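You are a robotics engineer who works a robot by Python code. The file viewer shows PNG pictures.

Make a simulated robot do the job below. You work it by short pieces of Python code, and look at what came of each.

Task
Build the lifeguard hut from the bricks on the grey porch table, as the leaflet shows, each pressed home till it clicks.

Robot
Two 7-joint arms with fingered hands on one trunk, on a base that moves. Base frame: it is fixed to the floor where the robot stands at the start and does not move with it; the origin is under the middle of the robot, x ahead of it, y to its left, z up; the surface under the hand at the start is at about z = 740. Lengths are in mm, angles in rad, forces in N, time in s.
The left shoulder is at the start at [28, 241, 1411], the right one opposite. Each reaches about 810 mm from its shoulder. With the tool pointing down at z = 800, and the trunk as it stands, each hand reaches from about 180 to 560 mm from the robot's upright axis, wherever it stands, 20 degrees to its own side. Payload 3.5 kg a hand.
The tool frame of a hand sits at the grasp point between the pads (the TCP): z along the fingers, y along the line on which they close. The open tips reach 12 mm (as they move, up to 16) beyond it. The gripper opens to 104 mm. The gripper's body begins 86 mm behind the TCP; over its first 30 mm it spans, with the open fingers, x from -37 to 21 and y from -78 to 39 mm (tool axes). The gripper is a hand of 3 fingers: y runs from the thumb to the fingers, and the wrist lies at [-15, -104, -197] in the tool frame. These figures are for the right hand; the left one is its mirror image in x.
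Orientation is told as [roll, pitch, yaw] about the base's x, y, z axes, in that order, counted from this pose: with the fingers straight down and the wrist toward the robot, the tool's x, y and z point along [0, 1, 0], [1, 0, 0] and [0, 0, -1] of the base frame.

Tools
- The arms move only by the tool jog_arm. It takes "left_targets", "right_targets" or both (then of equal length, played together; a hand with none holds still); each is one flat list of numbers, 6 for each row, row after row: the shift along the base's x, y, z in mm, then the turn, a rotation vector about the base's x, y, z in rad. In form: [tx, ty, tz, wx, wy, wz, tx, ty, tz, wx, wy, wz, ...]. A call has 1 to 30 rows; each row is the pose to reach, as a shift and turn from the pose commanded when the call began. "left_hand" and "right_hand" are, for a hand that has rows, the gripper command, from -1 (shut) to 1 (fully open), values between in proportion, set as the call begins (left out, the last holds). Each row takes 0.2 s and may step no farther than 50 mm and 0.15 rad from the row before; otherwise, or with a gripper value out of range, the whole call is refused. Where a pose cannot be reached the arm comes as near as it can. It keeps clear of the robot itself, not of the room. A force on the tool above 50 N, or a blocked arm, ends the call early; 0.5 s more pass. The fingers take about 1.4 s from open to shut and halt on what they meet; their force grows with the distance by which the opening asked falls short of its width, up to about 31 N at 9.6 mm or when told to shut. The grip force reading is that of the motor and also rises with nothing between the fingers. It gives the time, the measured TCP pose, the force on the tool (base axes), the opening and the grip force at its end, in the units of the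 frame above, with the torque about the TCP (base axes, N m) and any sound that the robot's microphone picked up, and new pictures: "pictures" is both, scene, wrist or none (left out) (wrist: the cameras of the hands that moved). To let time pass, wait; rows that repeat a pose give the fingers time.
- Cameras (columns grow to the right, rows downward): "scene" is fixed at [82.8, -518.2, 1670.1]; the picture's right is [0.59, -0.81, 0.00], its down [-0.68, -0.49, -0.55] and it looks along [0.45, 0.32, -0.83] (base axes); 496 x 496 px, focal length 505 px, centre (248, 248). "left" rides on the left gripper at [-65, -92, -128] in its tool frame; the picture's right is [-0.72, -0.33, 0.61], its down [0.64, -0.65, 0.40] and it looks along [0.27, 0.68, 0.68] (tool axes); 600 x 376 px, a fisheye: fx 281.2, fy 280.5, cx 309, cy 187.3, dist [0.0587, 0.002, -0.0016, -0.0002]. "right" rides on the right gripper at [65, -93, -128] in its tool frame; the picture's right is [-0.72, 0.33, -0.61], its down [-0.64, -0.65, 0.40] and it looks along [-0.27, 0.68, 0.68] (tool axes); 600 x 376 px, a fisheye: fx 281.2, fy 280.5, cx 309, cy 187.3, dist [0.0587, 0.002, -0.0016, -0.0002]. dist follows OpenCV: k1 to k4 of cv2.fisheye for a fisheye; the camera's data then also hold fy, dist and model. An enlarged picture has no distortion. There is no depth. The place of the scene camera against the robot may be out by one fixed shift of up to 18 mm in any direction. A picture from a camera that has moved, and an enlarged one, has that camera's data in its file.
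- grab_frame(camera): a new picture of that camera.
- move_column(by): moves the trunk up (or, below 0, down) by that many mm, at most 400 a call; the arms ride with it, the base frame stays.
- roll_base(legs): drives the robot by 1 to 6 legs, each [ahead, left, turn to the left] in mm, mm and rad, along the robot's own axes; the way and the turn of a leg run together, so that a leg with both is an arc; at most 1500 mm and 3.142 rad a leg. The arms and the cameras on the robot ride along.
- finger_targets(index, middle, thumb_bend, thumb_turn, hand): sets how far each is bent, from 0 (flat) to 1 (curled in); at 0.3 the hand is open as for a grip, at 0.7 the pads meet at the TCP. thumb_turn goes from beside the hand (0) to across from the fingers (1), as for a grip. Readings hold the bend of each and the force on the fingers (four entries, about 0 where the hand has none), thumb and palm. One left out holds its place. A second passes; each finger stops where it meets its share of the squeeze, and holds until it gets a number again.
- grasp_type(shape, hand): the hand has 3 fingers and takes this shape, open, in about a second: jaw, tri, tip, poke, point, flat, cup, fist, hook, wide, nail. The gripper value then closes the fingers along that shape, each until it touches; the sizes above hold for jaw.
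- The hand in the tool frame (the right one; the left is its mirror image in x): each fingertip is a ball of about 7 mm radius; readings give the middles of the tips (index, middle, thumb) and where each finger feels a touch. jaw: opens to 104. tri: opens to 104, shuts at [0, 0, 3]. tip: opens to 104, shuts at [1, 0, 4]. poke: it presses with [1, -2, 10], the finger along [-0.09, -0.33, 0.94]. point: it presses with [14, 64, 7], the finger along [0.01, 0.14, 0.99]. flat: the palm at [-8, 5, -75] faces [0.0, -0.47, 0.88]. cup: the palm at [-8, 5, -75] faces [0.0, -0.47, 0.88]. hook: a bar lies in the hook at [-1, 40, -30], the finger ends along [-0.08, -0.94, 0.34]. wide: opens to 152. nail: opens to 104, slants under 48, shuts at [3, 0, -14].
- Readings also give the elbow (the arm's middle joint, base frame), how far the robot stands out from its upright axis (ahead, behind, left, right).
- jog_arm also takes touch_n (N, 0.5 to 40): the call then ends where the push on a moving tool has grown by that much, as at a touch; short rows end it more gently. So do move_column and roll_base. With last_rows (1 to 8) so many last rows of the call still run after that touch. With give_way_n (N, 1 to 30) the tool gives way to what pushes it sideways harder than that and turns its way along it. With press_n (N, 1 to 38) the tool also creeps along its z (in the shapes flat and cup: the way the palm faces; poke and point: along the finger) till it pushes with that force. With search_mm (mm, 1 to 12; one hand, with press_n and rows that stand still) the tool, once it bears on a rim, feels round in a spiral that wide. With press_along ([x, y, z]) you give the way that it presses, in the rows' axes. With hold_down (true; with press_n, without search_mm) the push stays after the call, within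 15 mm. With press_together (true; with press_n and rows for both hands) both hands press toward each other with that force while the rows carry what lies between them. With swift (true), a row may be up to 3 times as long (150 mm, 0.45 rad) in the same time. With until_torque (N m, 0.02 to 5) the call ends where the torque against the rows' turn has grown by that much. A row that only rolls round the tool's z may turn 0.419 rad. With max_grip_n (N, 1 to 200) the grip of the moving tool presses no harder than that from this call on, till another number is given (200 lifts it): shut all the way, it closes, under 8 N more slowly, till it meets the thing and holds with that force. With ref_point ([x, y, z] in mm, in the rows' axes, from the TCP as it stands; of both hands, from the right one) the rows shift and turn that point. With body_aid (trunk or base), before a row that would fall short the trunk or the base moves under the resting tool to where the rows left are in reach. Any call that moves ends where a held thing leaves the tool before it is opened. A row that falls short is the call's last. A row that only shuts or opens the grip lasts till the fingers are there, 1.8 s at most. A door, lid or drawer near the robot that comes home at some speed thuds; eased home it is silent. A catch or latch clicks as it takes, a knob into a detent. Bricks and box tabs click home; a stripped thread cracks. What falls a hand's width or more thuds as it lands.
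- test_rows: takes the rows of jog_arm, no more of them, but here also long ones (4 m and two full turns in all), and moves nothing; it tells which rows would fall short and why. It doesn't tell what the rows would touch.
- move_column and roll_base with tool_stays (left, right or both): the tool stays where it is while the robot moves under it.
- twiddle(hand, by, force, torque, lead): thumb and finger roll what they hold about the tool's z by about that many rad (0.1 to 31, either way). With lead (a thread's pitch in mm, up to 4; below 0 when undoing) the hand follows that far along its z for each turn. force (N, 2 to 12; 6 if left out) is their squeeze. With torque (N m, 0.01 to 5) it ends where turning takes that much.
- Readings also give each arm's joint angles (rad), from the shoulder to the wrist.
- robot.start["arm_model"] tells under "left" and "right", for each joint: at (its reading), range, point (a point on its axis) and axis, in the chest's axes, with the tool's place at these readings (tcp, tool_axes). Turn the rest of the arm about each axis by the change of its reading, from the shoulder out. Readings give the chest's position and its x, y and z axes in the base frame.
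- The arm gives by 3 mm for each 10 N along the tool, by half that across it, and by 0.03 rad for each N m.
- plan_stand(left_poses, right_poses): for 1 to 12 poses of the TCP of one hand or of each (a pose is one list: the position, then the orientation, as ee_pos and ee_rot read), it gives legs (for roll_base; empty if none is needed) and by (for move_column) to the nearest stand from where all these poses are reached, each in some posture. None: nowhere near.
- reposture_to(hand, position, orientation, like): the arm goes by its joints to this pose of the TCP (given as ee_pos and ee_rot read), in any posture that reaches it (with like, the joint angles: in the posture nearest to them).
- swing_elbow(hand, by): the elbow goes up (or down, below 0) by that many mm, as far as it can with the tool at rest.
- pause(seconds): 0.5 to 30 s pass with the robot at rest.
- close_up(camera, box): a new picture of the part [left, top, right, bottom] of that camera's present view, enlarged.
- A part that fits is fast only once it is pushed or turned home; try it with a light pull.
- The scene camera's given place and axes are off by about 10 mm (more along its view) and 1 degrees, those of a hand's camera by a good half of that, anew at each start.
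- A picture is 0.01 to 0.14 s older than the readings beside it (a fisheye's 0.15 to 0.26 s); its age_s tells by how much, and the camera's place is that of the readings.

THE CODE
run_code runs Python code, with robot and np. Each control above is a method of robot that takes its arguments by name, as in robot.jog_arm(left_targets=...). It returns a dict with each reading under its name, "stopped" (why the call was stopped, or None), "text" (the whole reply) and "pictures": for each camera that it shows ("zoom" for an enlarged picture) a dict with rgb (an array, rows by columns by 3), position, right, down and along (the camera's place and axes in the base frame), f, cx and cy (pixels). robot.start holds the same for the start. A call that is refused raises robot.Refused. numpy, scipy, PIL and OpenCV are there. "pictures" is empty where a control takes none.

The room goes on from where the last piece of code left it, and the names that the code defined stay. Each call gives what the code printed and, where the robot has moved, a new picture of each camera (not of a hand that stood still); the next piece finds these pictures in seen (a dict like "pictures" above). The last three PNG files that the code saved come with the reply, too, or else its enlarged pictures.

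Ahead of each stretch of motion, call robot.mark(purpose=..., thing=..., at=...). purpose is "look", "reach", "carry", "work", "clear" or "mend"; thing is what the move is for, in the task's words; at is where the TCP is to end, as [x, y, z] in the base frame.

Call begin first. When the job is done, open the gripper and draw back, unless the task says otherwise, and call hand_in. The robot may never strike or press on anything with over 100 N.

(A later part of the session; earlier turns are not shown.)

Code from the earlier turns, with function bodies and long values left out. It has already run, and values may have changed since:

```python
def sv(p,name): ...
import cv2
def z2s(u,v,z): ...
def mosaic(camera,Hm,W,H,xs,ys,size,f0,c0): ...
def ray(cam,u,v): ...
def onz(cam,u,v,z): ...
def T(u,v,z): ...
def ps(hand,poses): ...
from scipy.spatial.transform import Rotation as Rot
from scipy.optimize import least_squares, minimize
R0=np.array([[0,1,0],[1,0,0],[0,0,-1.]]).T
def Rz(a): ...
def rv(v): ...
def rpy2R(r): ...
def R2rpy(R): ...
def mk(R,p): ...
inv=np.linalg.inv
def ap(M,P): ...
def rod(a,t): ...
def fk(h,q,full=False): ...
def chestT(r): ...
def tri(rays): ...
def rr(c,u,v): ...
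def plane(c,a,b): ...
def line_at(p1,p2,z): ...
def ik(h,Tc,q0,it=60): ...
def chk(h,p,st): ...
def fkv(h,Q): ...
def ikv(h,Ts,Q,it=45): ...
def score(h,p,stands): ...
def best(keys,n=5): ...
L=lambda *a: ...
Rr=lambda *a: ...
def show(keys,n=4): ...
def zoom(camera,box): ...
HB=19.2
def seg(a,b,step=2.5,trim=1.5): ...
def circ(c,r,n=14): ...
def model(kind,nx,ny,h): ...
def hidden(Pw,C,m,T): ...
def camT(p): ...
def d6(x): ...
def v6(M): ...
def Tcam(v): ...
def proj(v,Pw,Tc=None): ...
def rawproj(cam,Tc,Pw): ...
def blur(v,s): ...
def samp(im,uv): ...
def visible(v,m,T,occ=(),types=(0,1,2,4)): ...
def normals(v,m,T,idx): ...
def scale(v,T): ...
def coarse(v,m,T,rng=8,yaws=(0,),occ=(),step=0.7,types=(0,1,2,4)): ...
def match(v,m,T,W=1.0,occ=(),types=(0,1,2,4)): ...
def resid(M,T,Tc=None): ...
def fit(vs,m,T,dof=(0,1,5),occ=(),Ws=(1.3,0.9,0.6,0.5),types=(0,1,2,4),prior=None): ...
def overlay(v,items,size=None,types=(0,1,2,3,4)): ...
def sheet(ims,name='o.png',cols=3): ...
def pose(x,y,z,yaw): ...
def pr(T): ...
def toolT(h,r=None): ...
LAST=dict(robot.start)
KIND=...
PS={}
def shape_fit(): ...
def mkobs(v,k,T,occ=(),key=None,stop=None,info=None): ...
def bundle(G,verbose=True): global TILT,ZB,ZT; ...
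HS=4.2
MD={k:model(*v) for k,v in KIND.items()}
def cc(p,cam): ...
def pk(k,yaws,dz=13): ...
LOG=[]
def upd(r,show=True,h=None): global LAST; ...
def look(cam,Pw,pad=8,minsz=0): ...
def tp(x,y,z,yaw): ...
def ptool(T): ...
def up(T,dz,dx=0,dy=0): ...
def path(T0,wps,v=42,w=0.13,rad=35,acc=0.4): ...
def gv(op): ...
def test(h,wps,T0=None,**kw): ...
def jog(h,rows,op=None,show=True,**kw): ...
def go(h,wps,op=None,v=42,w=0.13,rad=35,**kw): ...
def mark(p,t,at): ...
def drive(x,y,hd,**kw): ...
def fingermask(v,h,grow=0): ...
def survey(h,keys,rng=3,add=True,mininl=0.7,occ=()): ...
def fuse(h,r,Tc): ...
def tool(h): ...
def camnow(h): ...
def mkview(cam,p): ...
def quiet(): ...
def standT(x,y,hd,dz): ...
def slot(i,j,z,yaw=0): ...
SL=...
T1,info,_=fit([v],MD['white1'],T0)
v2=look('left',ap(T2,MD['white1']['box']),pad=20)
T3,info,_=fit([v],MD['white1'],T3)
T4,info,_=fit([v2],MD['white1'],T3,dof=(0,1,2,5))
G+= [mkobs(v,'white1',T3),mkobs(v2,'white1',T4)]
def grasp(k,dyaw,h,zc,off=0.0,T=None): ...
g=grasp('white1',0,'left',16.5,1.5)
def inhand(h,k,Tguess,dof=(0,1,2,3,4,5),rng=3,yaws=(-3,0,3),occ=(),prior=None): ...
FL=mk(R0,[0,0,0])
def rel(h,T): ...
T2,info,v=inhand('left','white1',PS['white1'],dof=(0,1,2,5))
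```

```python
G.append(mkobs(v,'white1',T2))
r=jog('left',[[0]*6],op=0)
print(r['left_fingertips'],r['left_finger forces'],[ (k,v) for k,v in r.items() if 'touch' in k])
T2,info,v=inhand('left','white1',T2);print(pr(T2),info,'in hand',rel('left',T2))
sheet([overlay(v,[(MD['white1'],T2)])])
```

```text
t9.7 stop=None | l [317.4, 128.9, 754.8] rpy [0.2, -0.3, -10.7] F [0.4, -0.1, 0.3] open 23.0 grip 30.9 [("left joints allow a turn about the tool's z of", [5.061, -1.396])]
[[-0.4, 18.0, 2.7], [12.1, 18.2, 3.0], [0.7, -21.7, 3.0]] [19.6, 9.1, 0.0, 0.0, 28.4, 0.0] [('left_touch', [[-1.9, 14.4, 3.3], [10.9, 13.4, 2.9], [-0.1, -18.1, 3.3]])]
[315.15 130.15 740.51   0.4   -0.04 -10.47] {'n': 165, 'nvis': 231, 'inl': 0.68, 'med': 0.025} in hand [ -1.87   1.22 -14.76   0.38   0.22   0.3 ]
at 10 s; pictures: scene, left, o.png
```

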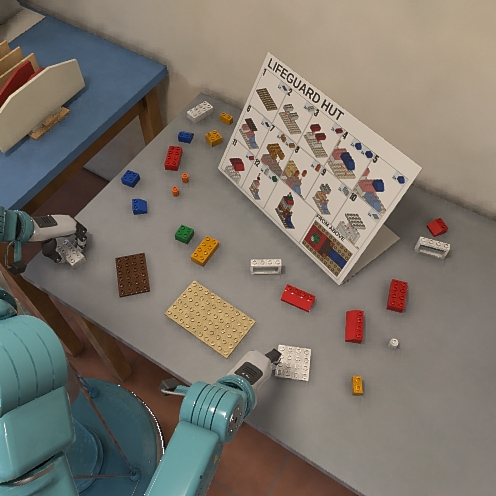

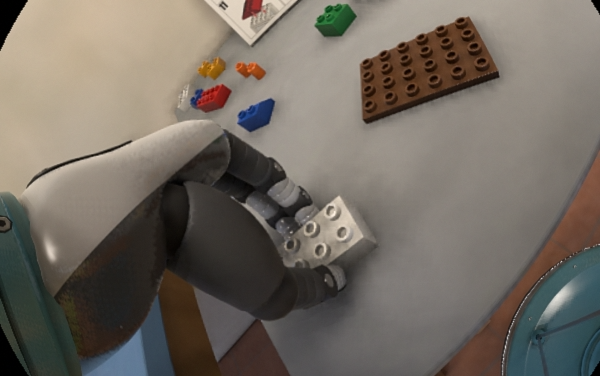

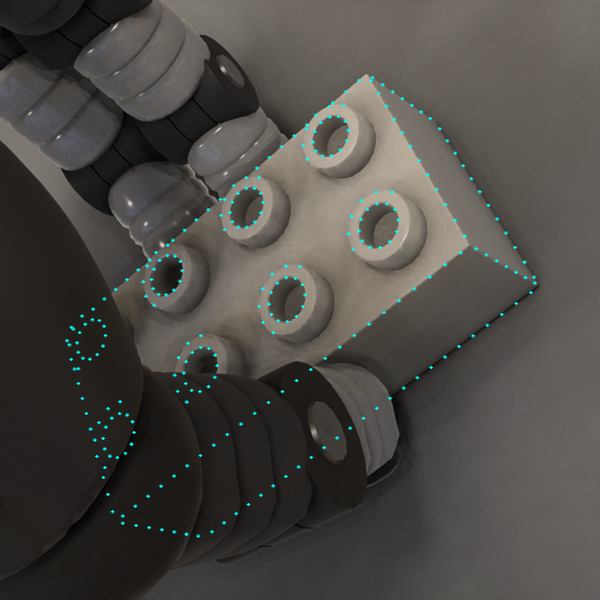

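```python
HELD=dict(k='white1',h='left',X=inv(tool('left'))@T2)
BUILT=[]
def slotT(k,B=None,yaw=None):
    """place of part k; of its like turns the one that brings the tool nearest to yaw"""
    B=PS['base'] if B is None else B;T=B@SL[k];kind,nx,ny,_=KIND[k]
    sym=[0] if kind=='slope' else ([0,90,180,270] if nx==ny else [0,180])
    def yw(a): return np.degrees(R2rpy((T@pose(0,0,0,a)@inv(HELD['X']))[:3,:3])[2])
    a=min(sym,key=lambda a:abs((yw(a)-yaw+180)%360-180))
    if kind=='round': a=(a+yaw-yw(a))
    return T@pose(0,0,0,a)
def placeT(yaw,B=None): return slotT(HELD['k'],B,yaw)@inv(HELD['X'])
t=placeT(-90);print(ptool(t));c=tool('left')
wps=[up(c,55),up(t,50),up(t,14)]
print(test('left',wps))
mark('carry','white 2x4 brick',t)
go('left',wps,rad=45)
```

```text
[ 375.61 -206.27  761.44   -0.33   -0.23  -90.68]
every row is in reach
left fingertips at the last pose, as now bent (base frame): [[375.0, -223.0, 772.0], [388.0, -223.0, 772.0], [376.0, -183.0, 772.0]]
t13.1 stop=None | l [379.6, -203.6, 776.8] rpy [-0.4, -0.1, -90.9] F [0.9, -0.3, 0.4] open 19.6 grip 30.5 [("left joints allow a turn about the tool's z of", [0.349, -1.047])]
   at [ 378.43 -202.83  776.9    -0.49   -0.06  -90.88] miss [ 2.82  3.44  1.47  0.17  0.17 -0.2 ]
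at 13 s; pictures: scene, left
```

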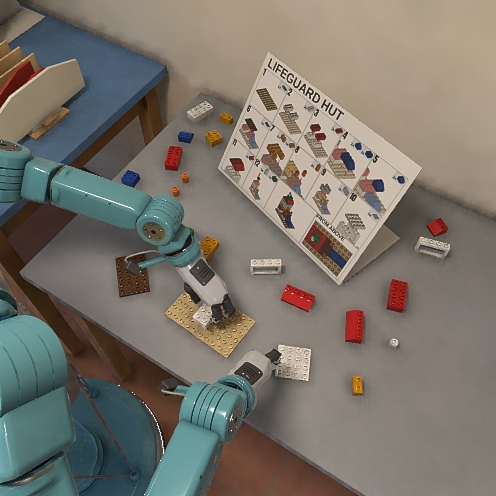

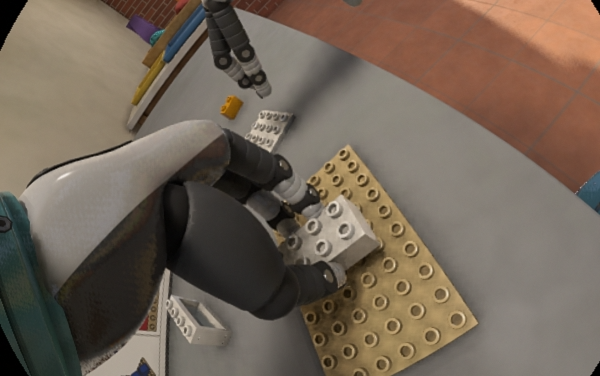

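```python
LIB5=r'''
def tipmask(v,h):
    """rough outline of thumb and fingers, from the fingertip readings"""
    Tt=tool(h);tips=np.array(LAST[h+'_fingertips']);mask=np.zeros(v['im'].shape[:2],np.float32);Ti=inv(Tcam(v));sx=1 if h=='right' else -1
    def chain(pts,rs):
        for a,b,ra,rb in zip(pts[:-1],pts[1:],rs[:-1],rs[1:]):
            for t in np.linspace(0,1,10):
                c=ap(Ti@Tt,np.array(a)*(1-t)+np.array(b)*t);r=ra*(1-t)+rb*t
                d=c/np.linalg.norm(c);e1=np.cross(d,[0,1,0]);e1/=np.linalg.norm(e1);e2=np.cross(d,e1);an=np.arange(16)*np.pi/8
                q=c+r*(np.outer(np.cos(an),e1)+np.outer(np.sin(an),e2))
                if (q[:,2]>5).all(): cv2.fillConvexPoly(mask,np.clip(np.c_[v['cx']+v['f']*q[:,0]/q[:,2],v['cy']+v['f']*q[:,1]/q[:,2]],-5000,5000).astype(np.int32),1)
    th=tips[2];chain([th,th+[0,-8,-20],[0.4*th[0],0.6*th[1]-27,-42],[-6*sx,-33,-85]],[9,11,15,21])
    return mask
def parts(): return ['base']+BUILT
def SLb(k): return np.eye(4) if k=='base' else SL[k]
def fitB(vs,B,occ=(),dof=(0,1,2,5),Ws=(1.3,0.9,0.6,0.5),keys=None,prior=None):
    dof=list(dof);B0=B
    for W in Ws:
        Ms=[]
        for v in vs:
            for k in keys or parts():
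                M=match(v,MD[k],B@SLb(k),W,list(occ)+[(MD[q],B@SLb(q)) for q in parts() if q!=k])
                if M is not None and len(M['P']): M['P']=ap(SLb(k),M['P']);M['k']=k;Ms.append(M)
        def u(x):
            d=np.zeros(6);d[dof]=x;d[3:]/=50;return B@d6(d)
        def F(x):
            r=[resid(M,u(x)) for M in Ms]
            if prior is not None: r.append(v6(inv(B0)@u(x))*prior)
            return np.concatenate(r)
        B=u(least_squares(F,np.zeros(len(dof)),loss='cauchy',f_scale=0.12*W/0.5).x)
    inl={}
    for M in Ms:
        a=inl.setdefault(M['k'],[0,0]);a[0]+=int((abs(resid(M,B)/M['w']/M['sc'])<0.25).sum());a[1]+=M['nvis']
    return B,inl
def groupmodel():
    return [(MD[k],SLb(k)) for k in parts()]
def coarseB(v,B,occ,rng=4,yaws=(0,)):
    Ps=[];Ts=[];ty=[]
    for k in parts():
        idx=visible(v,MD[k],B@SLb(k),list(occ)+[(MD[q],B@SLb(q)) for q in parts() if q!=k])
        Ps.append(ap(SLb(k),MD[k]['P'][idx]));Ts.append(MD[k]['Tn'][idx]@SLb(k)[:3,:3].T);ty.append(np.ones(len(idx),int))
    m=dict(P=np.concatenate(Ps),Tn=np.concatenate(Ts),ty=np.concatenate(ty),pl=np.array([[0,0,1,-1e4],[0,0,-1,-1e4]],float),st=np.array([[1e5,1e5]]),h=-1e4)
    return coarse(v,m,B,rng,yaws,step=0.5)
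def seeB(cam,B,occ=(),around=None,rng=4,yaws=(0,),dof=(0,1,2,5)):
    Pw=np.concatenate([ap(B@SLb(k),MD[k]['box']) for k in parts()]) if around is None else around
    v=look(cam,Pw,pad=4)
    if cam!='scene': v['mask']=tipmask(v,cam)
    s,B1=coarseB(v,B,occ,rng,yaws);B2,inl=fitB([v],B1,occ,dof=dof)
    return B2,inl,v
def seeheld(rng=2.5,yaws=(-3,0,3),tilts=False):
    h,k=HELD['h'],HELD['k'];T0=tool(h)@HELD['X'];rd=KIND[k][0]=='round'
    v=look(h,ap(T0,MD[k]['box']),pad=10,minsz=60);v['mask']=tipmask(v,h);best=None
    tl=[(0,0)]+([(a,b) for a in(-.07,0,.07) for b in(-.07,0,.07) if a or b] if tilts else [])
    for a,b in tl:
        Ta=T0@mk(np.eye(3),[0,0,MD[k]['h']])@mk(rv([a,b,0]),[0,0,0])@mk(np.eye(3),[0,0,-MD[k]['h']])
        s,T1=coarse(v,MD[k],Ta,rng,(0,) if rd else yaws,step=0.5)
        T2,info,_=fit([v],MD[k],T1,dof=(0,1,2,3,4) if rd else range(6),prior=np.array([0,0,.05,1,1,0]),Ws=(1.3,1.0,0.8,0.6,0.5),types=(0,1,2,3,4))
        if best is None or info['inl']>best[1]['inl']: best=(T2,info)
    T2,info=best;HELD['X']=inv(tool(h))@T2
    return T2,info,v
def aim(yaw,rng=4,tilts=False,yaws=(0,),show=True):
    h,k=HELD['h'],HELD['k'];Th,info,v=seeheld(tilts=tilts)
    occ=[(MD[k],Th)];c=(PS['base']@SL[k])[:3,3]
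    around=c+np.array([[x,y,z] for x in(-48,48) for y in(-48,48) for z in(-10,10)])
    B,inl,v2=seeB(h,PS['base'],occ,around,rng,yaws)
    Tt=slotT(k,B,yaw);e=inv(Tt)@Th
    print('held',info['inl'],'in hand',rel(h,Th),'\nbase',pr(B),inl,'\noff (world)',np.round(Th[:3,3]-Tt[:3,3],2),'deg',np.round(np.degrees(Rot.from_matrix(Th[:3,:3]@Tt[:3,:3].T).as_rotvec()),2))
    if show: sheet([overlay(v,[(MD[k],Th)],500),overlay(v2,[(MD[k],Th,(255,0,255))]+[(MD[q],B@SLb(q)) for q in parts()],500)])
    return B,Th,Tt,v2
'''
open('lib5.py','w').write(LIB5);exec(LIB5)
B,Th,Tt,v2=aim(-90)
G.append(mkobs(v2,'base',B,[(MD['white1'],Th)]))
_=survey('left',['win1','wplate','yel12b'])
for cam in('scene','right'):
    Bc,inl,vv=seeB(cam,PS['base'],[(MD['white1'],Th)],rng=2,dof=(0,1,5)) if cam=='scene' else (None,None,None)
    if Bc is not None: print(cam,pr(Bc),inl)
_=bundle(G)
```

```text
held 0.95 in hand [ -1.03   0.75 -15.72   1.94   2.11   0.79] 
base [ 376.74 -203.02  737.69   -0.06    0.     89.46] {'base': [689, 785]} 
off (world) [ 2.33  1.19 17.09] deg [ 2.05 -1.4   0.41]
  left win1 [ 0.88 -1.69 -1.51 -0.15] 0.56 DROP;  left wplate [ 2.17 -1.87 -0.94 -0.17] 0.38 DROP;  left yel12b [-0.42  0.12 -1.51 -0.41] 0.53 DROP;
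scene [ 376.76 -204.46  740.26   -0.06    0.     89.63] {'base': [760, 989]}
scene [ -9.49   5.77 -15.19 -10.38   4.66  -0.37] +- [1.4  1.81 2.16 1.04 1.55 2.29]
left [ 0.67 -3.06  5.27 -3.09 -5.76  5.16] +- [1.59 1.11 1.74 1.73 1.42 2.01]
right [-0.3   0.82 -5.04 -5.48  0.79 -0.29] +- [1.66 1.23 1.83 1.99 1.49 1.99]
ZT 740.19+-2.53 ZB 0.04+-0.04 tilt [ 0.97 -0.03] cost 73.6 n 60
at 13 s; pictures: o.png
```

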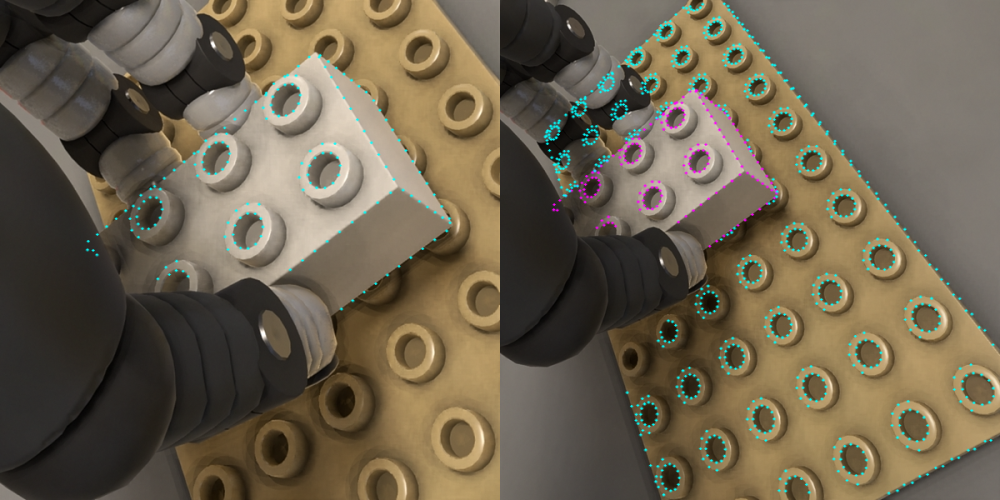

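```python
def go(h,wps,op=None,v=42,w=0.13,rad=35,hold=1,**kw):
    rows=path(tool(h),wps,v,w,rad);rows=np.r_[rows,np.tile(rows[-1],(hold,1))]
    assert len(rows)<=30,len(rows)
    r=jog(h,rows,op,**kw);e=tool(h);print('   at',ptool(e),'miss',np.round(np.r_[e[:3,3]-wps[-1][:3,3],np.degrees(Rot.from_matrix(e[:3,:3]@wps[-1][:3,:3].T).as_rotvec())],2))
    return r
Bm=B.copy();Bm[:3,3]=0.5*(B[:3,3]+PS['base'][:3,3])
t=placeT(-90,Bm)
go('left',[up(t,7.5)],v=12)
B,Th,Tt,v2=aim(-90)
```

```text
t14.0 stop=None | l [375.0, -206.7, 768.3] rpy [-2.0, -2.3, -91.2] F [0.4, 0.4, 1.5] open 19.8 grip 30.6 [("left joints allow a turn about the tool's z of", [0.349, -1.047])]
   at [ 374.53 -205.79  768.11   -2.03   -2.36  -91.14] miss [-1.97 -1.62 -0.5  -0.21  0.18  0.12]
held 0.56 in hand [ -1.21  -2.21 -15.71  -0.61   2.23   5.54] 
base [ 376.15 -203.57  740.96   -0.06    0.     89.66] {'base': [635, 760]} 
off (world) [-4.37 -1.59  5.08] deg [-0.02  2.91  4.66]
at 14 s; pictures: scene, left, o.png
```

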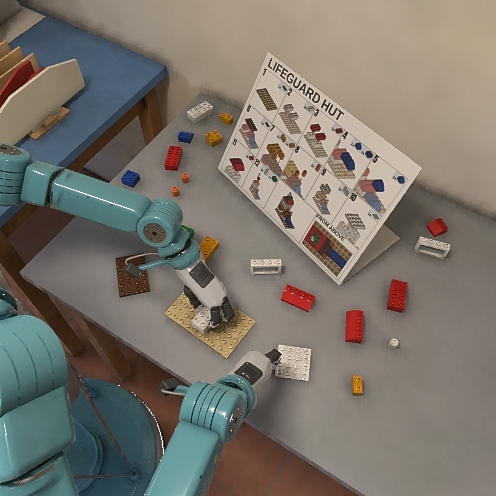

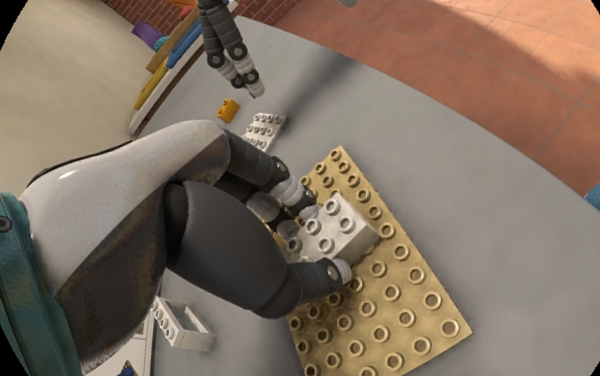

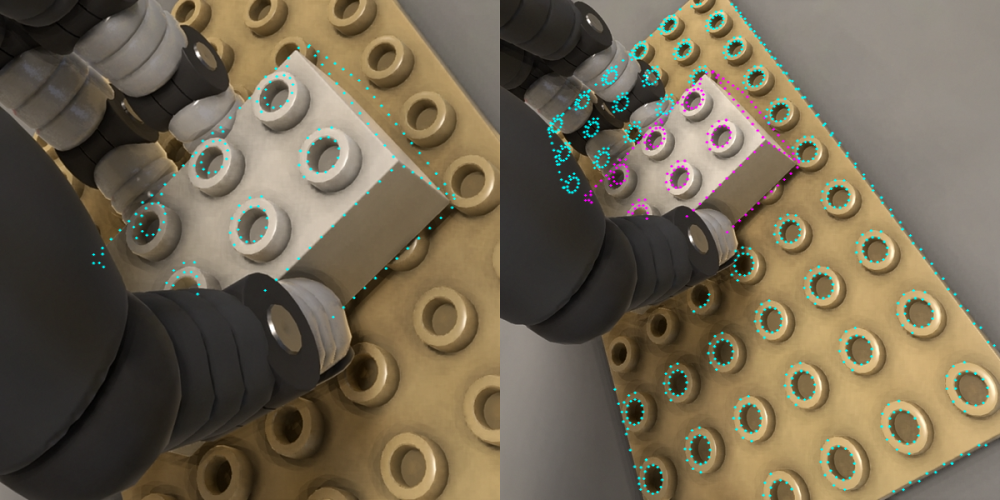

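```python
for _ in range(2):
    Th,info,v=seeheld(tilts=True,yaws=(-6,-3,0,3,6));print(info,rel('left',Th),pr(Th))
for r in LOG[-3:]: print(r['left_fingertips'],r['left_finger forces'],r.get('left_touch'),r['left_bend'])
vs=look('scene',ap(Th,MD['white1']['box']),pad=15,minsz=70);vr=look('right',ap(Th,MD['white1']['box']),pad=15,minsz=70)
sheet([overlay(v,[(MD['white1'],Th)],500),overlay(vs,[(MD['white1'],Th)],500),overlay(vr,[(MD['white1'],Th)],500)])
```

```text
{'n': 172, 'nvis': 177, 'inl': 0.93, 'med': 0.029} [ -1.56   0.26 -15.57   3.34   1.27   9.62] [ 374.25 -204.86  752.49    0.95   -0.71  -81.57]
{'n': 172, 'nvis': 177, 'inl': 0.94, 'med': 0.031} [ -1.62   0.26 -15.52   3.42   1.29   9.68] [ 374.26 -204.8   752.54    1.02   -0.69  -81.51]
[[-0.4, 18.0, 2.7], [12.1, 18.2, 3.0], [0.7, -21.7, 3.0]] [19.6, 9.1, 0.0, 0.0, 28.4, 0.0] [[-1.9, 14.4, 3.3], [10.9, 13.4, 2.9], [-0.1, -18.1, 3.3]] [0.62, 0.62, 0.58, 1.0]
[[-9.8, 15.9, 3.9], [11.1, 16.9, 3.8], [-1.3, -21.3, 1.6]] [19.6, 9.6, 0.0, 0.0, 29.0, 0.0] [[-9.8, 15.5, 3.9], [12.2, 15.3, 5.5], [-0.8, -17.4, 3.2]] [0.63, 0.63, 0.58, 1.0]
[[-14.0, 15.0, 2.5], [10.4, 17.7, 2.8], [-1.2, -22.4, 3.3]] [21.3, 11.0, 0.0, 0.0, 32.3, 0.0] [[-14.9, 12.0, 3.0], [11.1, 15.8, 5.1], [-2.3, -17.0, 2.8]] [0.63, 0.63, 0.58, 1.0]
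at 14 s; pictures: o.png
```

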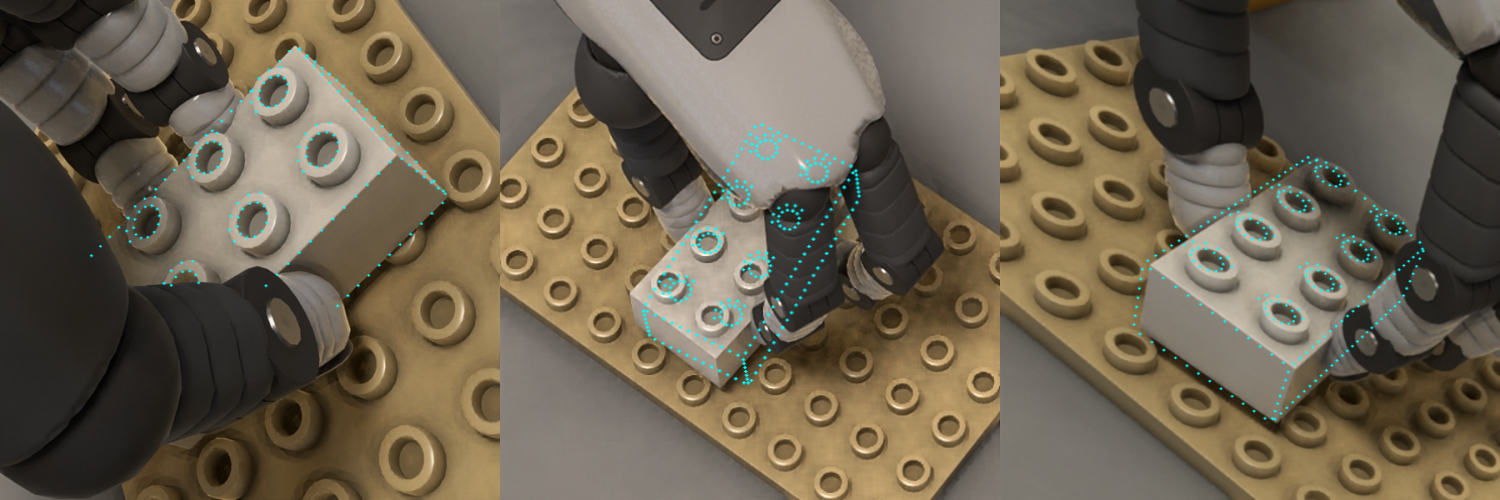

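```python
r=jog('left',[[0]*6]*3,op=0,max_grip_n=12)
def fing(h): print('   tips',LAST[h+'_fingertips'],LAST[h+'_finger forces'],LAST.get(h+'_touch'))
fing('left')
Th,info,v=seeheld(tilts=True,yaws=(-12,-9,-6,-3,0,3));print(info,rel('left',Th),pr(Th))
vs=look('scene',ap(Th,MD['white1']['box']),pad=15,minsz=70);vr=look('right',ap(Th,MD['white1']['box']),pad=15,minsz=70)
sheet([overlay(v,[(MD['white1'],Th)],400),overlay(vs,[(MD['white1'],Th)],400),overlay(vr,[(MD['white1'],Th)],400)])
```

```text
t15.1 stop=None | l [375.0, -206.7, 768.5] rpy [-1.9, -2.3, -91.0] F [-0.3, 0.1, -0.2] open 23.4 grip 12.6 [("left joints allow a turn about the tool's z of", [0.349, -1.047])]
   tips [[-4.5, 17.8, 4.5], [9.9, 15.5, 3.2], [-2.9, -22.2, 3.0]] [8.0, 3.4, 0.1, 0.0, 11.5, 0.0] [[-5.4, 15.7, 4.4], [11.9, 13.1, 3.6], [-2.0, -16.6, 2.6]]
{'n': 170, 'nvis': 171, 'inl': 0.97, 'med': 0.028} [ -1.37   0.88 -15.64   1.9    1.     9.82] [ 374.8  -205.14  752.59   -0.46   -0.95  -81.31]
at 15 s; pictures: scene, left, o.png
```

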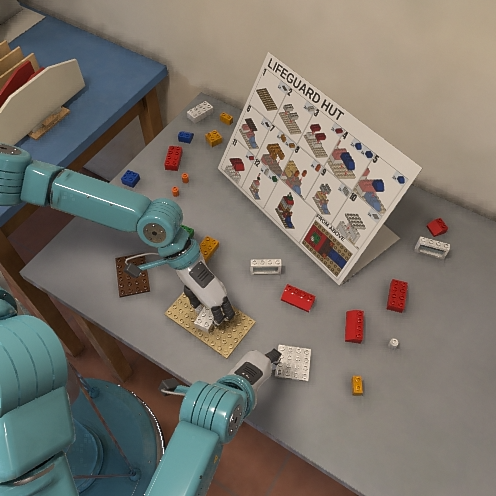

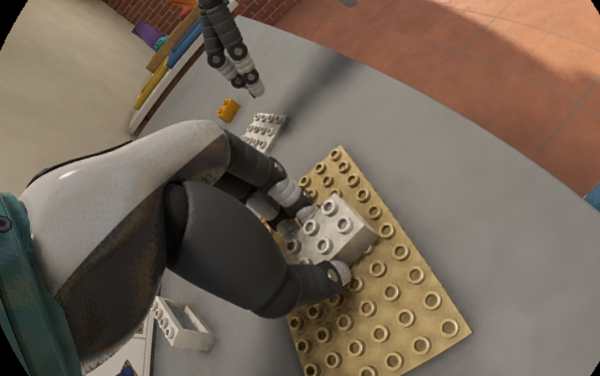

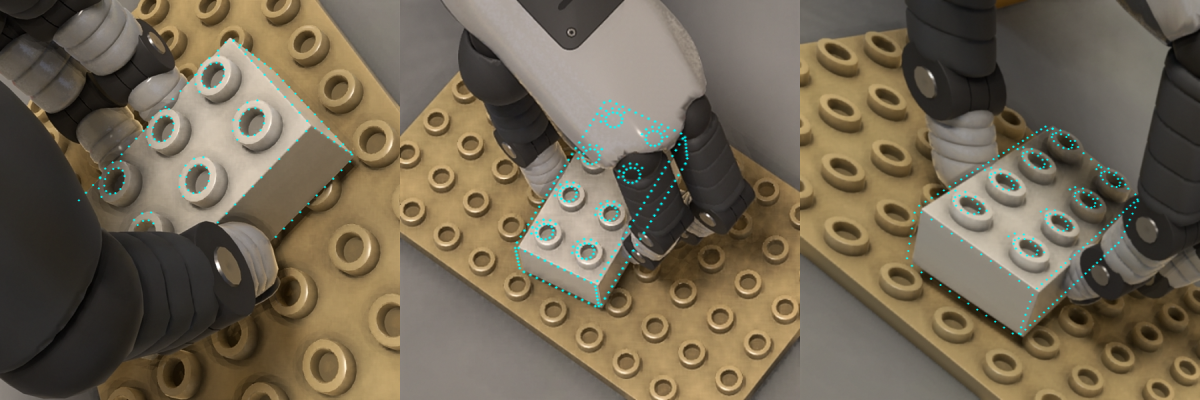

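```python
Bm=B.copy();Bm[:3,3]=0.7*B[:3,3]+0.3*PS['base'][:3,3]
t=placeT(-95,Bm)
go('left',[up(t,6.5)],v=12,w=0.08);fing('left')
B,Th,Tt,v2=aim(-95,tilts=True)
```

```text
t16.2 stop=None | l [377.4, -206.1, 770.3] rpy [-1.4, -1.2, -100.2] F [0.0, 0.4, 0.2] open 24.2 grip 12.1 [("left joints allow a turn about the tool's z of", [0.175, -1.222])]
   at [ 375.72 -205.29  769.65   -1.41   -1.13 -100.21] miss [-0.01 -0.53  0.33  0.13 -0.27 -0.08]
   tips [[-4.5, 17.8, 4.5], [10.4, 17.2, 3.6], [-1.0, -21.0, 2.0]] [7.9, 3.5, 0.0, 0.1, 11.4, 0.1] [[-5.2, 16.1, 3.3], [10.1, 13.7, 3.5], [0.4, -15.7, 3.3]]
held 0.98 in hand [ -0.93   2.47 -15.79   2.08   2.13   5.32] 
base [ 377.64 -203.33  740.42   -0.06    0.     88.86] {'base': [658, 803]} 
off (world) [ 0.24 -1.72  6.97] deg [ 1.11 -0.58 -3.81]
at 16 s; pictures: scene, left, o.png
```

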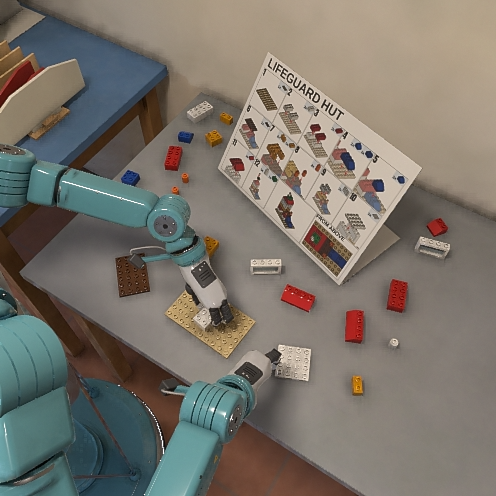

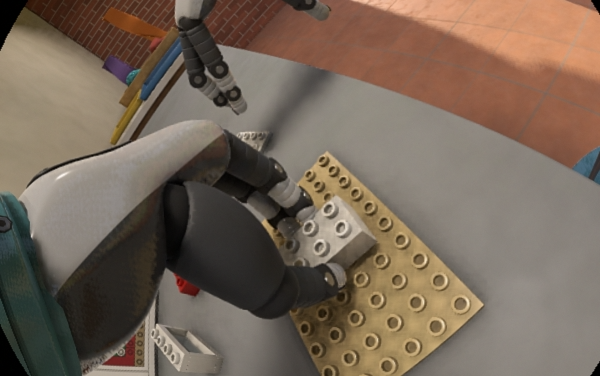

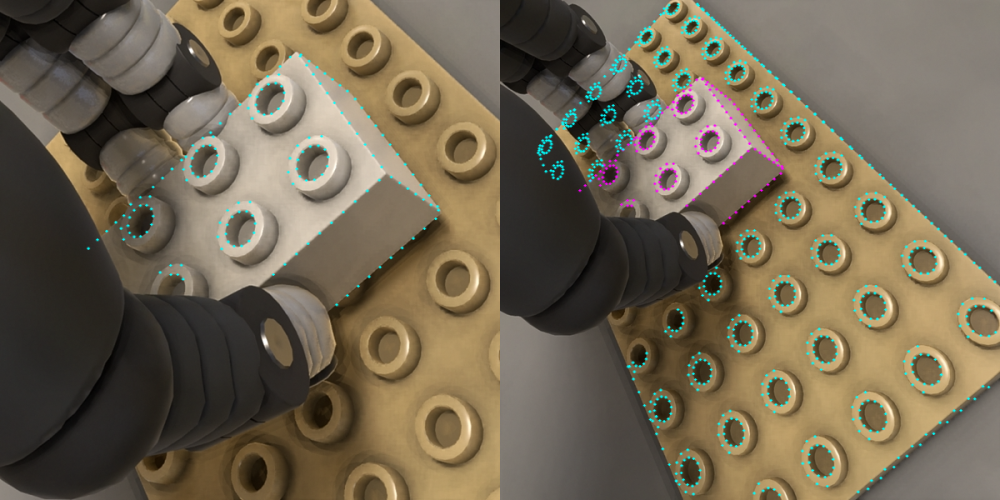

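```python
def scene_check(k,Th,B):
    vs=look('scene',ap(Th,MD[k]['box']),pad=15,minsz=70)
    s,T1=coarse(vs,MD[k],Th,2.5,(-4,-2,0,2,4),step=0.5);T2,info,_=fit([vs],MD[k],T1)
    Bc,inl,vv=seeB('scene',B,[(MD[k],T2)],rng=2,dof=(0,1,5));print('scene: part',pr(T2),info['inl'],'base',pr(Bc),inl,'part on base',pr(inv(Bc@SL[k])@T2))
    return vs,T2,Bc
vs,Ts,Bs=scene_check('white1',Th,PS['base'])
print('hand: part',pr(Th),pr(inv(B@SL['white1'])@Th))
print([robot.grab_frame(camera=c)['pictures'][c]['age_s'] for c in('scene','left','right')])
sheet([overlay(vs,[(MD['white1'],Ts)],400)])
```

```text
scene: part [ 377.63 -205.94  753.77    0.58    1.14  -94.86] 0.64 base [ 376.76 -204.51  740.21   -0.06    0.     89.62] {'base': [765, 1040]} part on base [ -1.42  -0.89   7.16   0.52   1.13 175.52]
hand: part [ 377.88 -205.05  753.79    0.58    1.14  -94.95] [ -1.71  -0.28   6.97   0.52   1.13 176.19]
[0.072, 0.167, 0.197]
at 16 s; pictures: o.png
```

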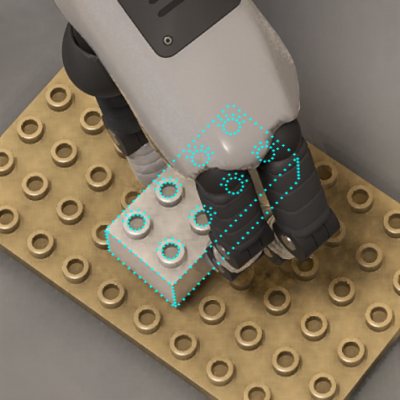

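```python
Bm=PS['base'].copy();Bm[:3,3]=0.5*B[:3,3]+0.5*PS['base'][:3,3]
t=placeT(-95,Bm)
go('left',[up(t,4.8)],v=12,w=0.08,hold=2);fing('left')
B,Th,Tt,v2=aim(-95,show=False)
vs,Ts,Bs=scene_check('white1',Th,PS['base']);print('hand:',pr(inv(B@SL['white1'])@Th));quiet()
```

```text
t17.5 stop=None | l [375.7, -206.2, 766.3] rpy [-2.2, -2.4, -95.8] F [0.1, -0.2, -0.7] open 23.9 grip 11.7 [("left joints allow a turn about the tool's z of", [0.175, -1.222])]
   at [ 374.72 -204.58  766.95   -2.17   -2.36  -95.76] miss [-0.49 -0.59 -0.46 -0.01  0.35 -0.13]
   tips [[-4.5, 17.8, 4.5], [10.4, 17.2, 3.6], [-0.5, -21.8, 3.0]] [7.1, 3.2, 0.1, 0.0, 10.3, 0.0] [[-4.4, 16.3, 3.5], [10.0, 13.7, 3.2], [0.4, -15.6, 3.4]]
held 0.96 in hand [ -0.96   2.46 -15.78   2.04   2.23   5.22] 
base [ 376.91 -203.54  740.5    -0.06    0.     89.63] {'base': [651, 782]} 
off (world) [-0.3  -0.92  4.16] deg [ 0.09  0.39 -0.26]
scene: part [ 376.33 -205.46  751.06   -0.33    0.08  -90.63] 0.65 base [ 376.76 -204.51  740.21   -0.06    0.     89.62] {'base': [752, 1051]} part on base [ -0.95   0.41   4.45  -0.39   0.08 179.75]
hand: [ -0.92   0.29   4.16  -0.39   0.08 179.74]
at 18 s; pictures: scene, left, o.png
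```

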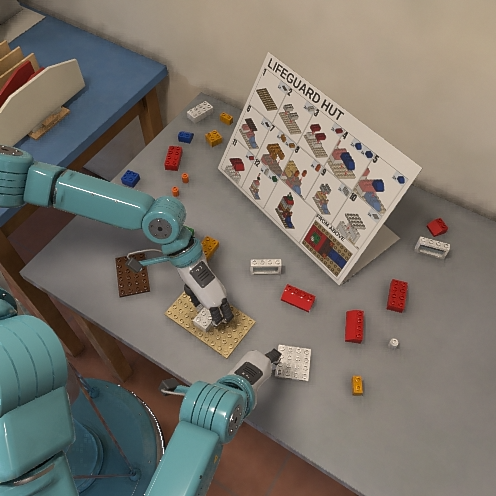

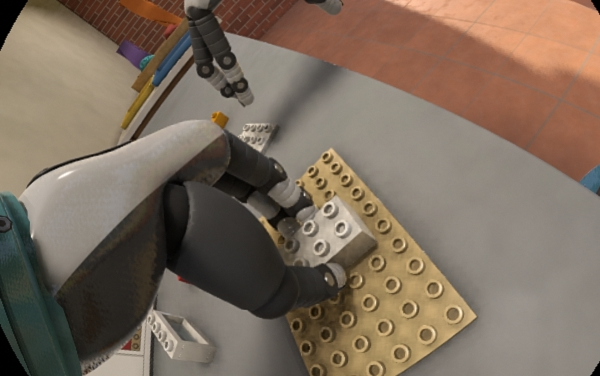

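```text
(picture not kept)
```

```python
mark('work','white 2x4 brick',placeT(-95))
r=jog('left',[[0.35,0.9,0,0,0,0]]*6,press_n=14,press_along=[0,0,-1]);fing('left');print(r['text'][:300])
B,Th,Tt,v2=aim(-95,tilts=True)
vs,Ts,Bs=scene_check('white1',Th,PS['base'])
```

```text
t18.9 stop=None | l [375.8, -205.5, 764.8] rpy [-1.9, -2.6, -95.9] F [-1.3, 3.0, 12.8] open 23.9 grip 12.2 [("left joints allow a turn about the tool's z of", [0.175, -1.047])]
   tips [[-5.0, 16.6, 3.7], [10.4, 16.7, 2.6], [-0.5, -21.8, 3.0]] [7.7, 3.3, 0.0, 0.1, 13.7, 0.1] [[-4.9, 15.5, 3.9], [10.2, 15.1, 3.0], [0.2, -17.3, 2.9]]
clock: 18.9
left_ee_pos: [375.8, -205.5, 764.8]
left_ee_rot: [-0.034, -0.046, -1.673]
left_wrist_force: [-1.3, 3.0, 12.8]
left_mean force: [-0.99, 2.6, 13.36]
left_ft_torque: [0.07, 0.01, 0.02]
left_opening: 23.9
left_finger_force: 12.2
left_shape: jaw
left_bend: [0.62, 0.63, 0.59, 1.0]
left_finger 
held 0.97 in hand [ -1.54   2.81 -14.19   2.52   2.75   4.16] 
base [ 376.73 -203.17  740.08   -0.06    0.     89.59] {'base': [647, 777]} 
off (world) [ 0.41 -0.81  3.85] deg [ 0.32 -0.2  -1.41]
scene: part [ 377.15 -205.33  750.32    0.25    0.32  -91.97] 0.62 base [ 376.76 -204.53  740.21   -0.06    0.     89.63] {'base': [750, 1051]} part on base [ -0.8   -0.4    3.71   0.19   0.32 178.41]
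at 19 s; pictures: scene, o.png
```

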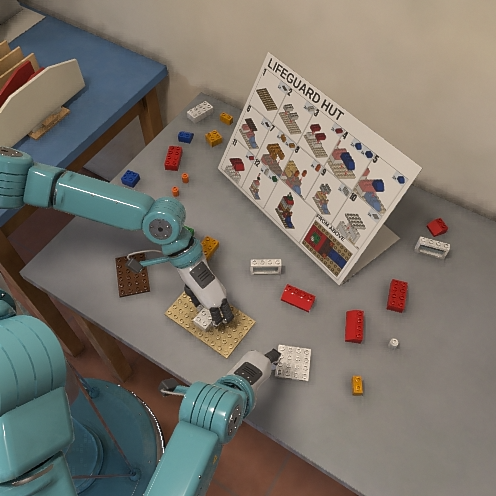

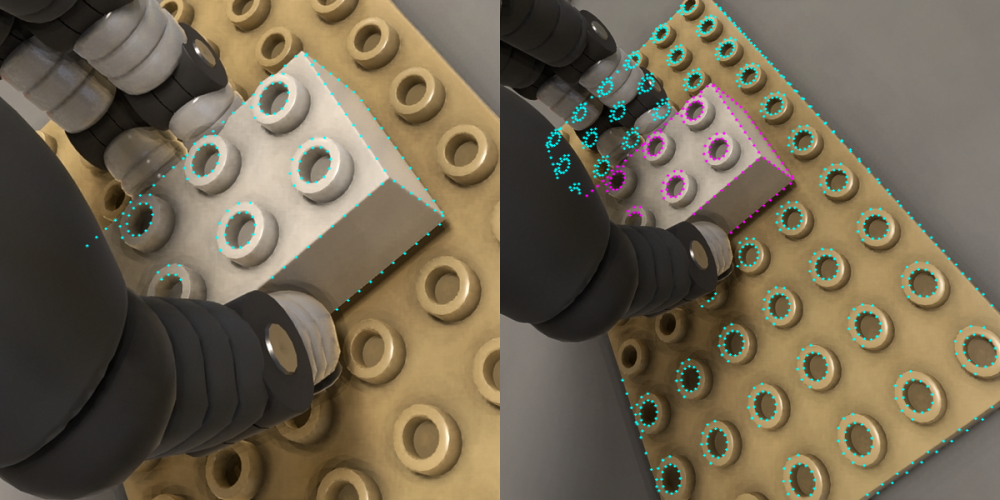

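```python
r=jog('left',[[0]*6]*2,press_n=22,press_along=[0,0,-1],search_mm=2.5);fing('left');print(r['text'][:400])
B,Th,Tt,v2=aim(-95,tilts=True)
vs,Ts,Bs=scene_check('white1',Th,PS['base'])
```

```text
t35.4 stop=None | l [376.6, -201.0, 763.1] rpy [-3.5, 0.5, -96.8] F [-0.8, 1.9, 6.6] open 25.5 grip 12.4 [("left joints allow a turn about the tool's z of", [0.175, -1.222]), ('the left tool went since the first touch', [1.3, 3.9, -2.6])]
   tips [[-5.7, 17.2, 4.9], [10.4, 16.7, 2.6], [-1.2, -22.3, 3.3]] [6.7, 3.2, 0.0, 0.0, 11.7, 0.0] [[-6.2, 14.4, 4.3], [11.3, 14.7, 2.6], [-0.1, -17.4, 3.1]]
clock: 35.4
left_ee_pos: [376.6, -201.0, 763.1]
left_ee_rot: [-0.061, 0.009, -1.689]
left_wrist_force: [-0.8, 1.9, 6.6]
left_mean force: [-0.03, 0.74, 7.08]
left_ft_torque: [0.04, -0.03, 0.01]
left_opening: 25.5
left_finger_force: 12.4
left_shape: jaw
left_bend: [0.63, 0.63, 0.59, 1.0]
left_finger forces: [6.7, 3.2, 0.0, 0.0, 11.7, 0.0]
left_fingertips: [[-5.7, 17.2, 4.9], [10.4, 16.7, 2.6], [-1.2
held 0.98 in hand [ -0.68   2.23 -13.14   3.95  -0.32   3.14] 
base [ 379.59 -200.11  740.42   -0.06    0.     89.53] {'base': [327, 743]} 
off (world) [-2.11  0.11  2.58] deg [ 0.39 -0.35 -3.1 ]
scene: part [ 377.53 -201.04  749.39    0.39    0.4   -93.52] 0.6 base [ 374.7  -202.58  740.21   -0.06    0.     89.19] {'base': [335, 1026]} part on base [  1.57  -2.83   2.78   0.33   0.4  177.29]
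at 35 s; pictures: scene, left, o.png
```

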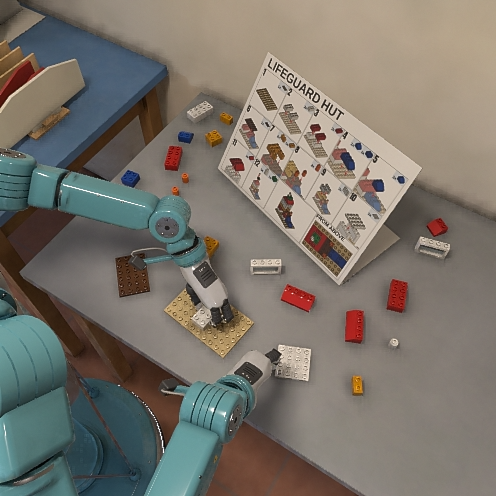

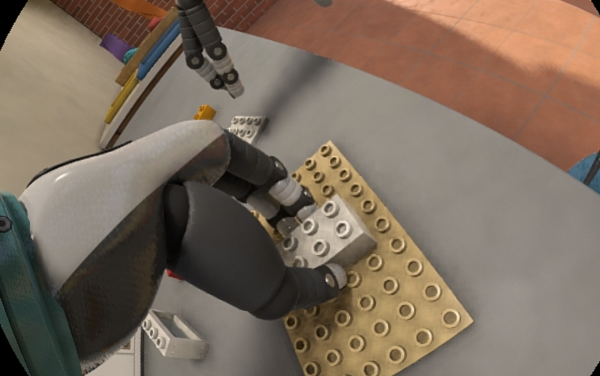

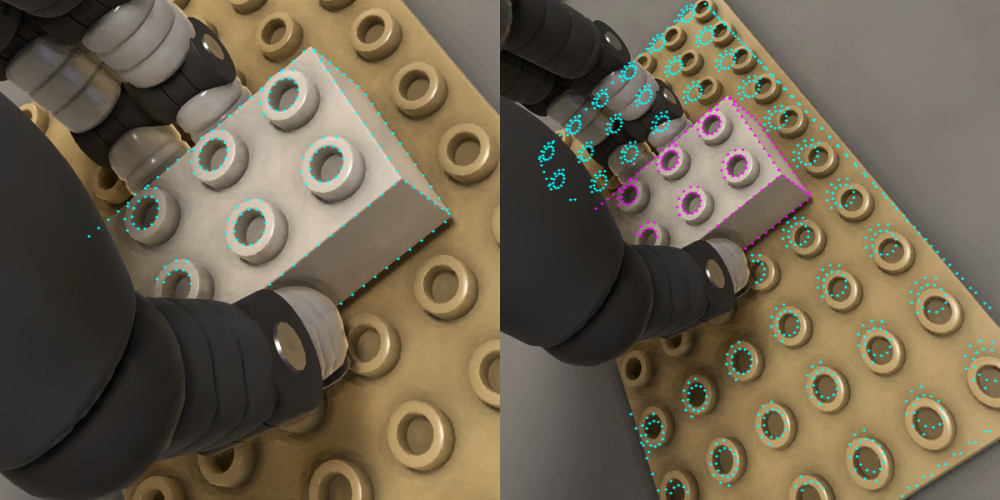

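```python
def findbase(occ=(),rng=6,yaws=np.arange(-6,6.1,1.5)):
    Bc,inl,vv=seeB('scene',PS['base'],occ,rng=rng,yaws=yaws,dof=(0,1,5));PS['base']=Bc;print('scene base',pr(Bc),inl);return vv
for o in G:
    if o['k']=='base': o['k']='base_0'
    if o['k']=='white1': o['k']='white1_0'
PS['base_0']=PS['base'].copy();PS['white1_0']=PS['white1'].copy()
vv=findbase([(MD['white1'],Ts)])
B,Th,Tt,v2=aim(-95,show=False)
vs,Ts,Bs=scene_check('white1',Th,PS['base'])
sheet([overlay(vv,[(MD['base'],PS['base']),(MD['white1'],Ts,(255,0,255))])])
```

```text
scene base [ 377.45 -200.95  740.21   -0.06   -0.     86.5 ] {'base': [742, 1046]}
held 0.97 in hand [ -0.78   2.2  -13.04   3.98  -0.31   3.2 ] 
base [ 377.33 -199.74  740.31   -0.06   -0.     86.44] {'base': [626, 770]} 
off (world) [ 0.14 -0.16  2.8 ] deg [ 0.39 -0.39  0.05]
scene: part [ 377.52 -201.06  749.49    0.42    0.42  -93.55] 0.61 base [ 377.45 -200.95  740.21   -0.06   -0.     86.49] {'base': [747, 1046]} part on base [ -0.1   -0.09   2.88   0.36   0.41 179.96]
at 35 s; pictures: o.png
```

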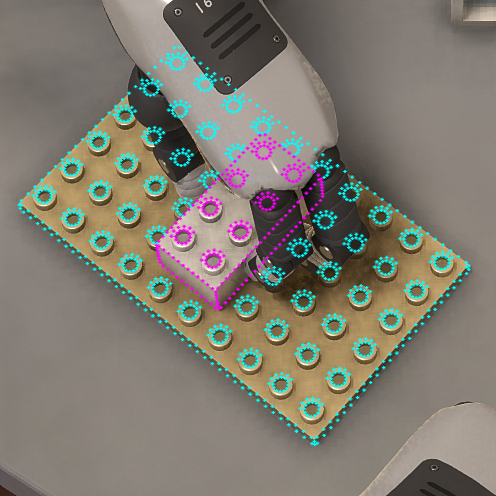

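```python
top=Th@mk(np.eye(3),[0,0,HB+HS]);c=tool('left')
t=tp(top[0,3],top[1,3],top[2,3]+14,ptool(c)[5])@mk(np.eye(3),[-1.7,-1.0,0])
mark('work','white 2x4 brick',up(t,-6))
rows=np.r_[[[0]*6],path(c,[up(c,12),t],v=14,rad=6)]
jog('left',rows,op=42)
r=jog('left',[[0]*6]*9,op=0,press_n=25,press_along=[0,0,-1]);fing('left');print(r['text'][:300])
Th2,info,v=inhand('left','white1',Th,dof=(0,1,2,3,4,5));B,inl,v2=seeB('left',PS['base'],[(MD['white1'],Th2)],rng=3);print(info,inl,pr(inv(B@SL['white1'])@Th2))
sheet([overlay(v,[(MD['white1'],Th2)],500)])
```

```text
t38.3 stop=None | l [376.3, -197.9, 783.2] rpy [-0.1, 0.2, -96.7] F [-1.1, 0.1, 0.8] open 43.2 grip 0.0 [("left joints allow a turn about the tool's z of", [0.349, -1.222])]
t42.5 stop=None | l [375.8, -202.3, 778.9] rpy [0.2, -0.5, -96.7] F [-1.4, 2.8, 23.7] open 6.4 grip 12.3 [("left joints allow a turn about the tool's z of", [0.349, -1.222])]
   tips [[-6.2, 5.6, 2.6], [10.6, 9.1, 3.2], [-0.1, -14.2, 4.0]] [17.9, 3.0, 0.0, 0.0, 34.2, 0.0] [[-4.9, 7.6, 10.3], [12.2, 6.7, 11.5], [0.0, -16.4, 11.1]]
clock: 42.5
left_ee_pos: [375.8, -202.3, 778.9]
left_ee_rot: [0.004, -0.009, -1.688]
left_wrist_force: [-1.4, 2.8, 23.7]
left_mean force: [-2.79, 3.51, 23.68]
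left_ft_torque: [0.22, 0.11, -0.03]
left_opening: 6.4
left_finger_force: 12.3
left_shape: jaw
left_bend: [0.7, 0.69, 0.66, 1.0]
left_finger f
{'n': 149, 'nvis': 240, 'inl': 0.42, 'med': 0.162} {'base': [426, 898]} [ -0.4    0.05   1.38   0.64   0.55 176.85]
at 42 s; pictures: scene, left, o.png
```

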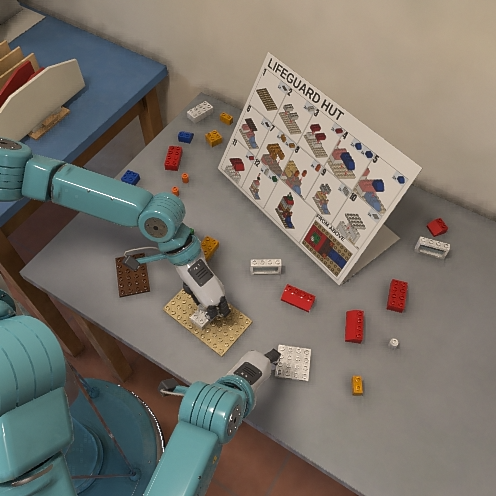

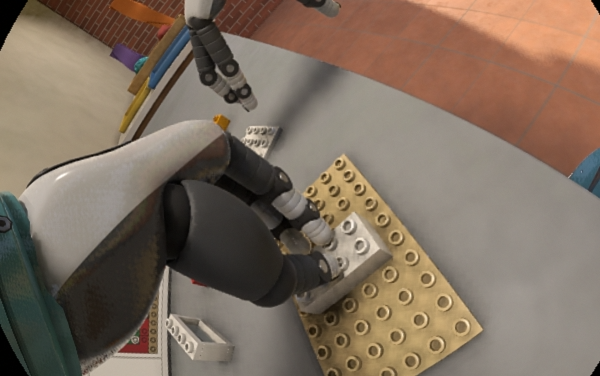

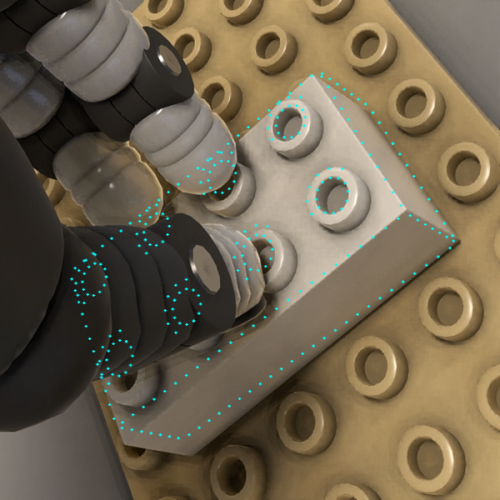

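```python
vv=findbase([(MD['white1'],Ts)],yaws=np.arange(-10,4,1.5))
B,inl,v2=seeB('left',PS['base'],[(MD['white1'],PS['base']@SL['white1'])],rng=3);print(pr(B),inl)
def seat(h,k,B,z0=1.5):
    T0=B@SL[k]@pose(0,0,z0,0);v=look(h,ap(T0,MD[k]['box']),pad=10,minsz=60)
    if h!='scene': v['mask']=tipmask(v,h)
    occ=[(MD[q],B@SLb(q)) for q in parts() if q!=k];best=None
    for z in(0,1.5,3):
        T2,info,_=fit([v],MD[k],B@SL[k]@pose(0,0,z,0),dof=(2,3,4) if KIND[k][0]!='round' else (2,),occ=occ)
        if best is None or info['inl']>best[1]['inl']: best=(T2,info)
    print('seat',k,h,pr(inv(B@SL[k])@best[0]),best[1]['inl']);return best[0],v
Th2,v=seat('left','white1',B);Ts2,vs=seat('scene','white1',PS['base'])
sheet([overlay(v,[(MD['white1'],Th2)],500),overlay(vs,[(MD['white1'],Ts2)],500)])
```

```text
scene base [ 378.21 -196.79  740.21   -0.06   -0.     86.56] {'base': [799, 1056]}
[ 378.17 -196.14  740.22   -0.06   -0.     86.57] {'base': [755, 888]}
seat white1 left [-0.01 -0.    0.29  0.19 -1.48 -0.  ] 0.85
seat white1 scene [ 0.02 -0.    0.47 -0.   -1.8   0.  ] 0.6
at 42 s; pictures: o.png
```

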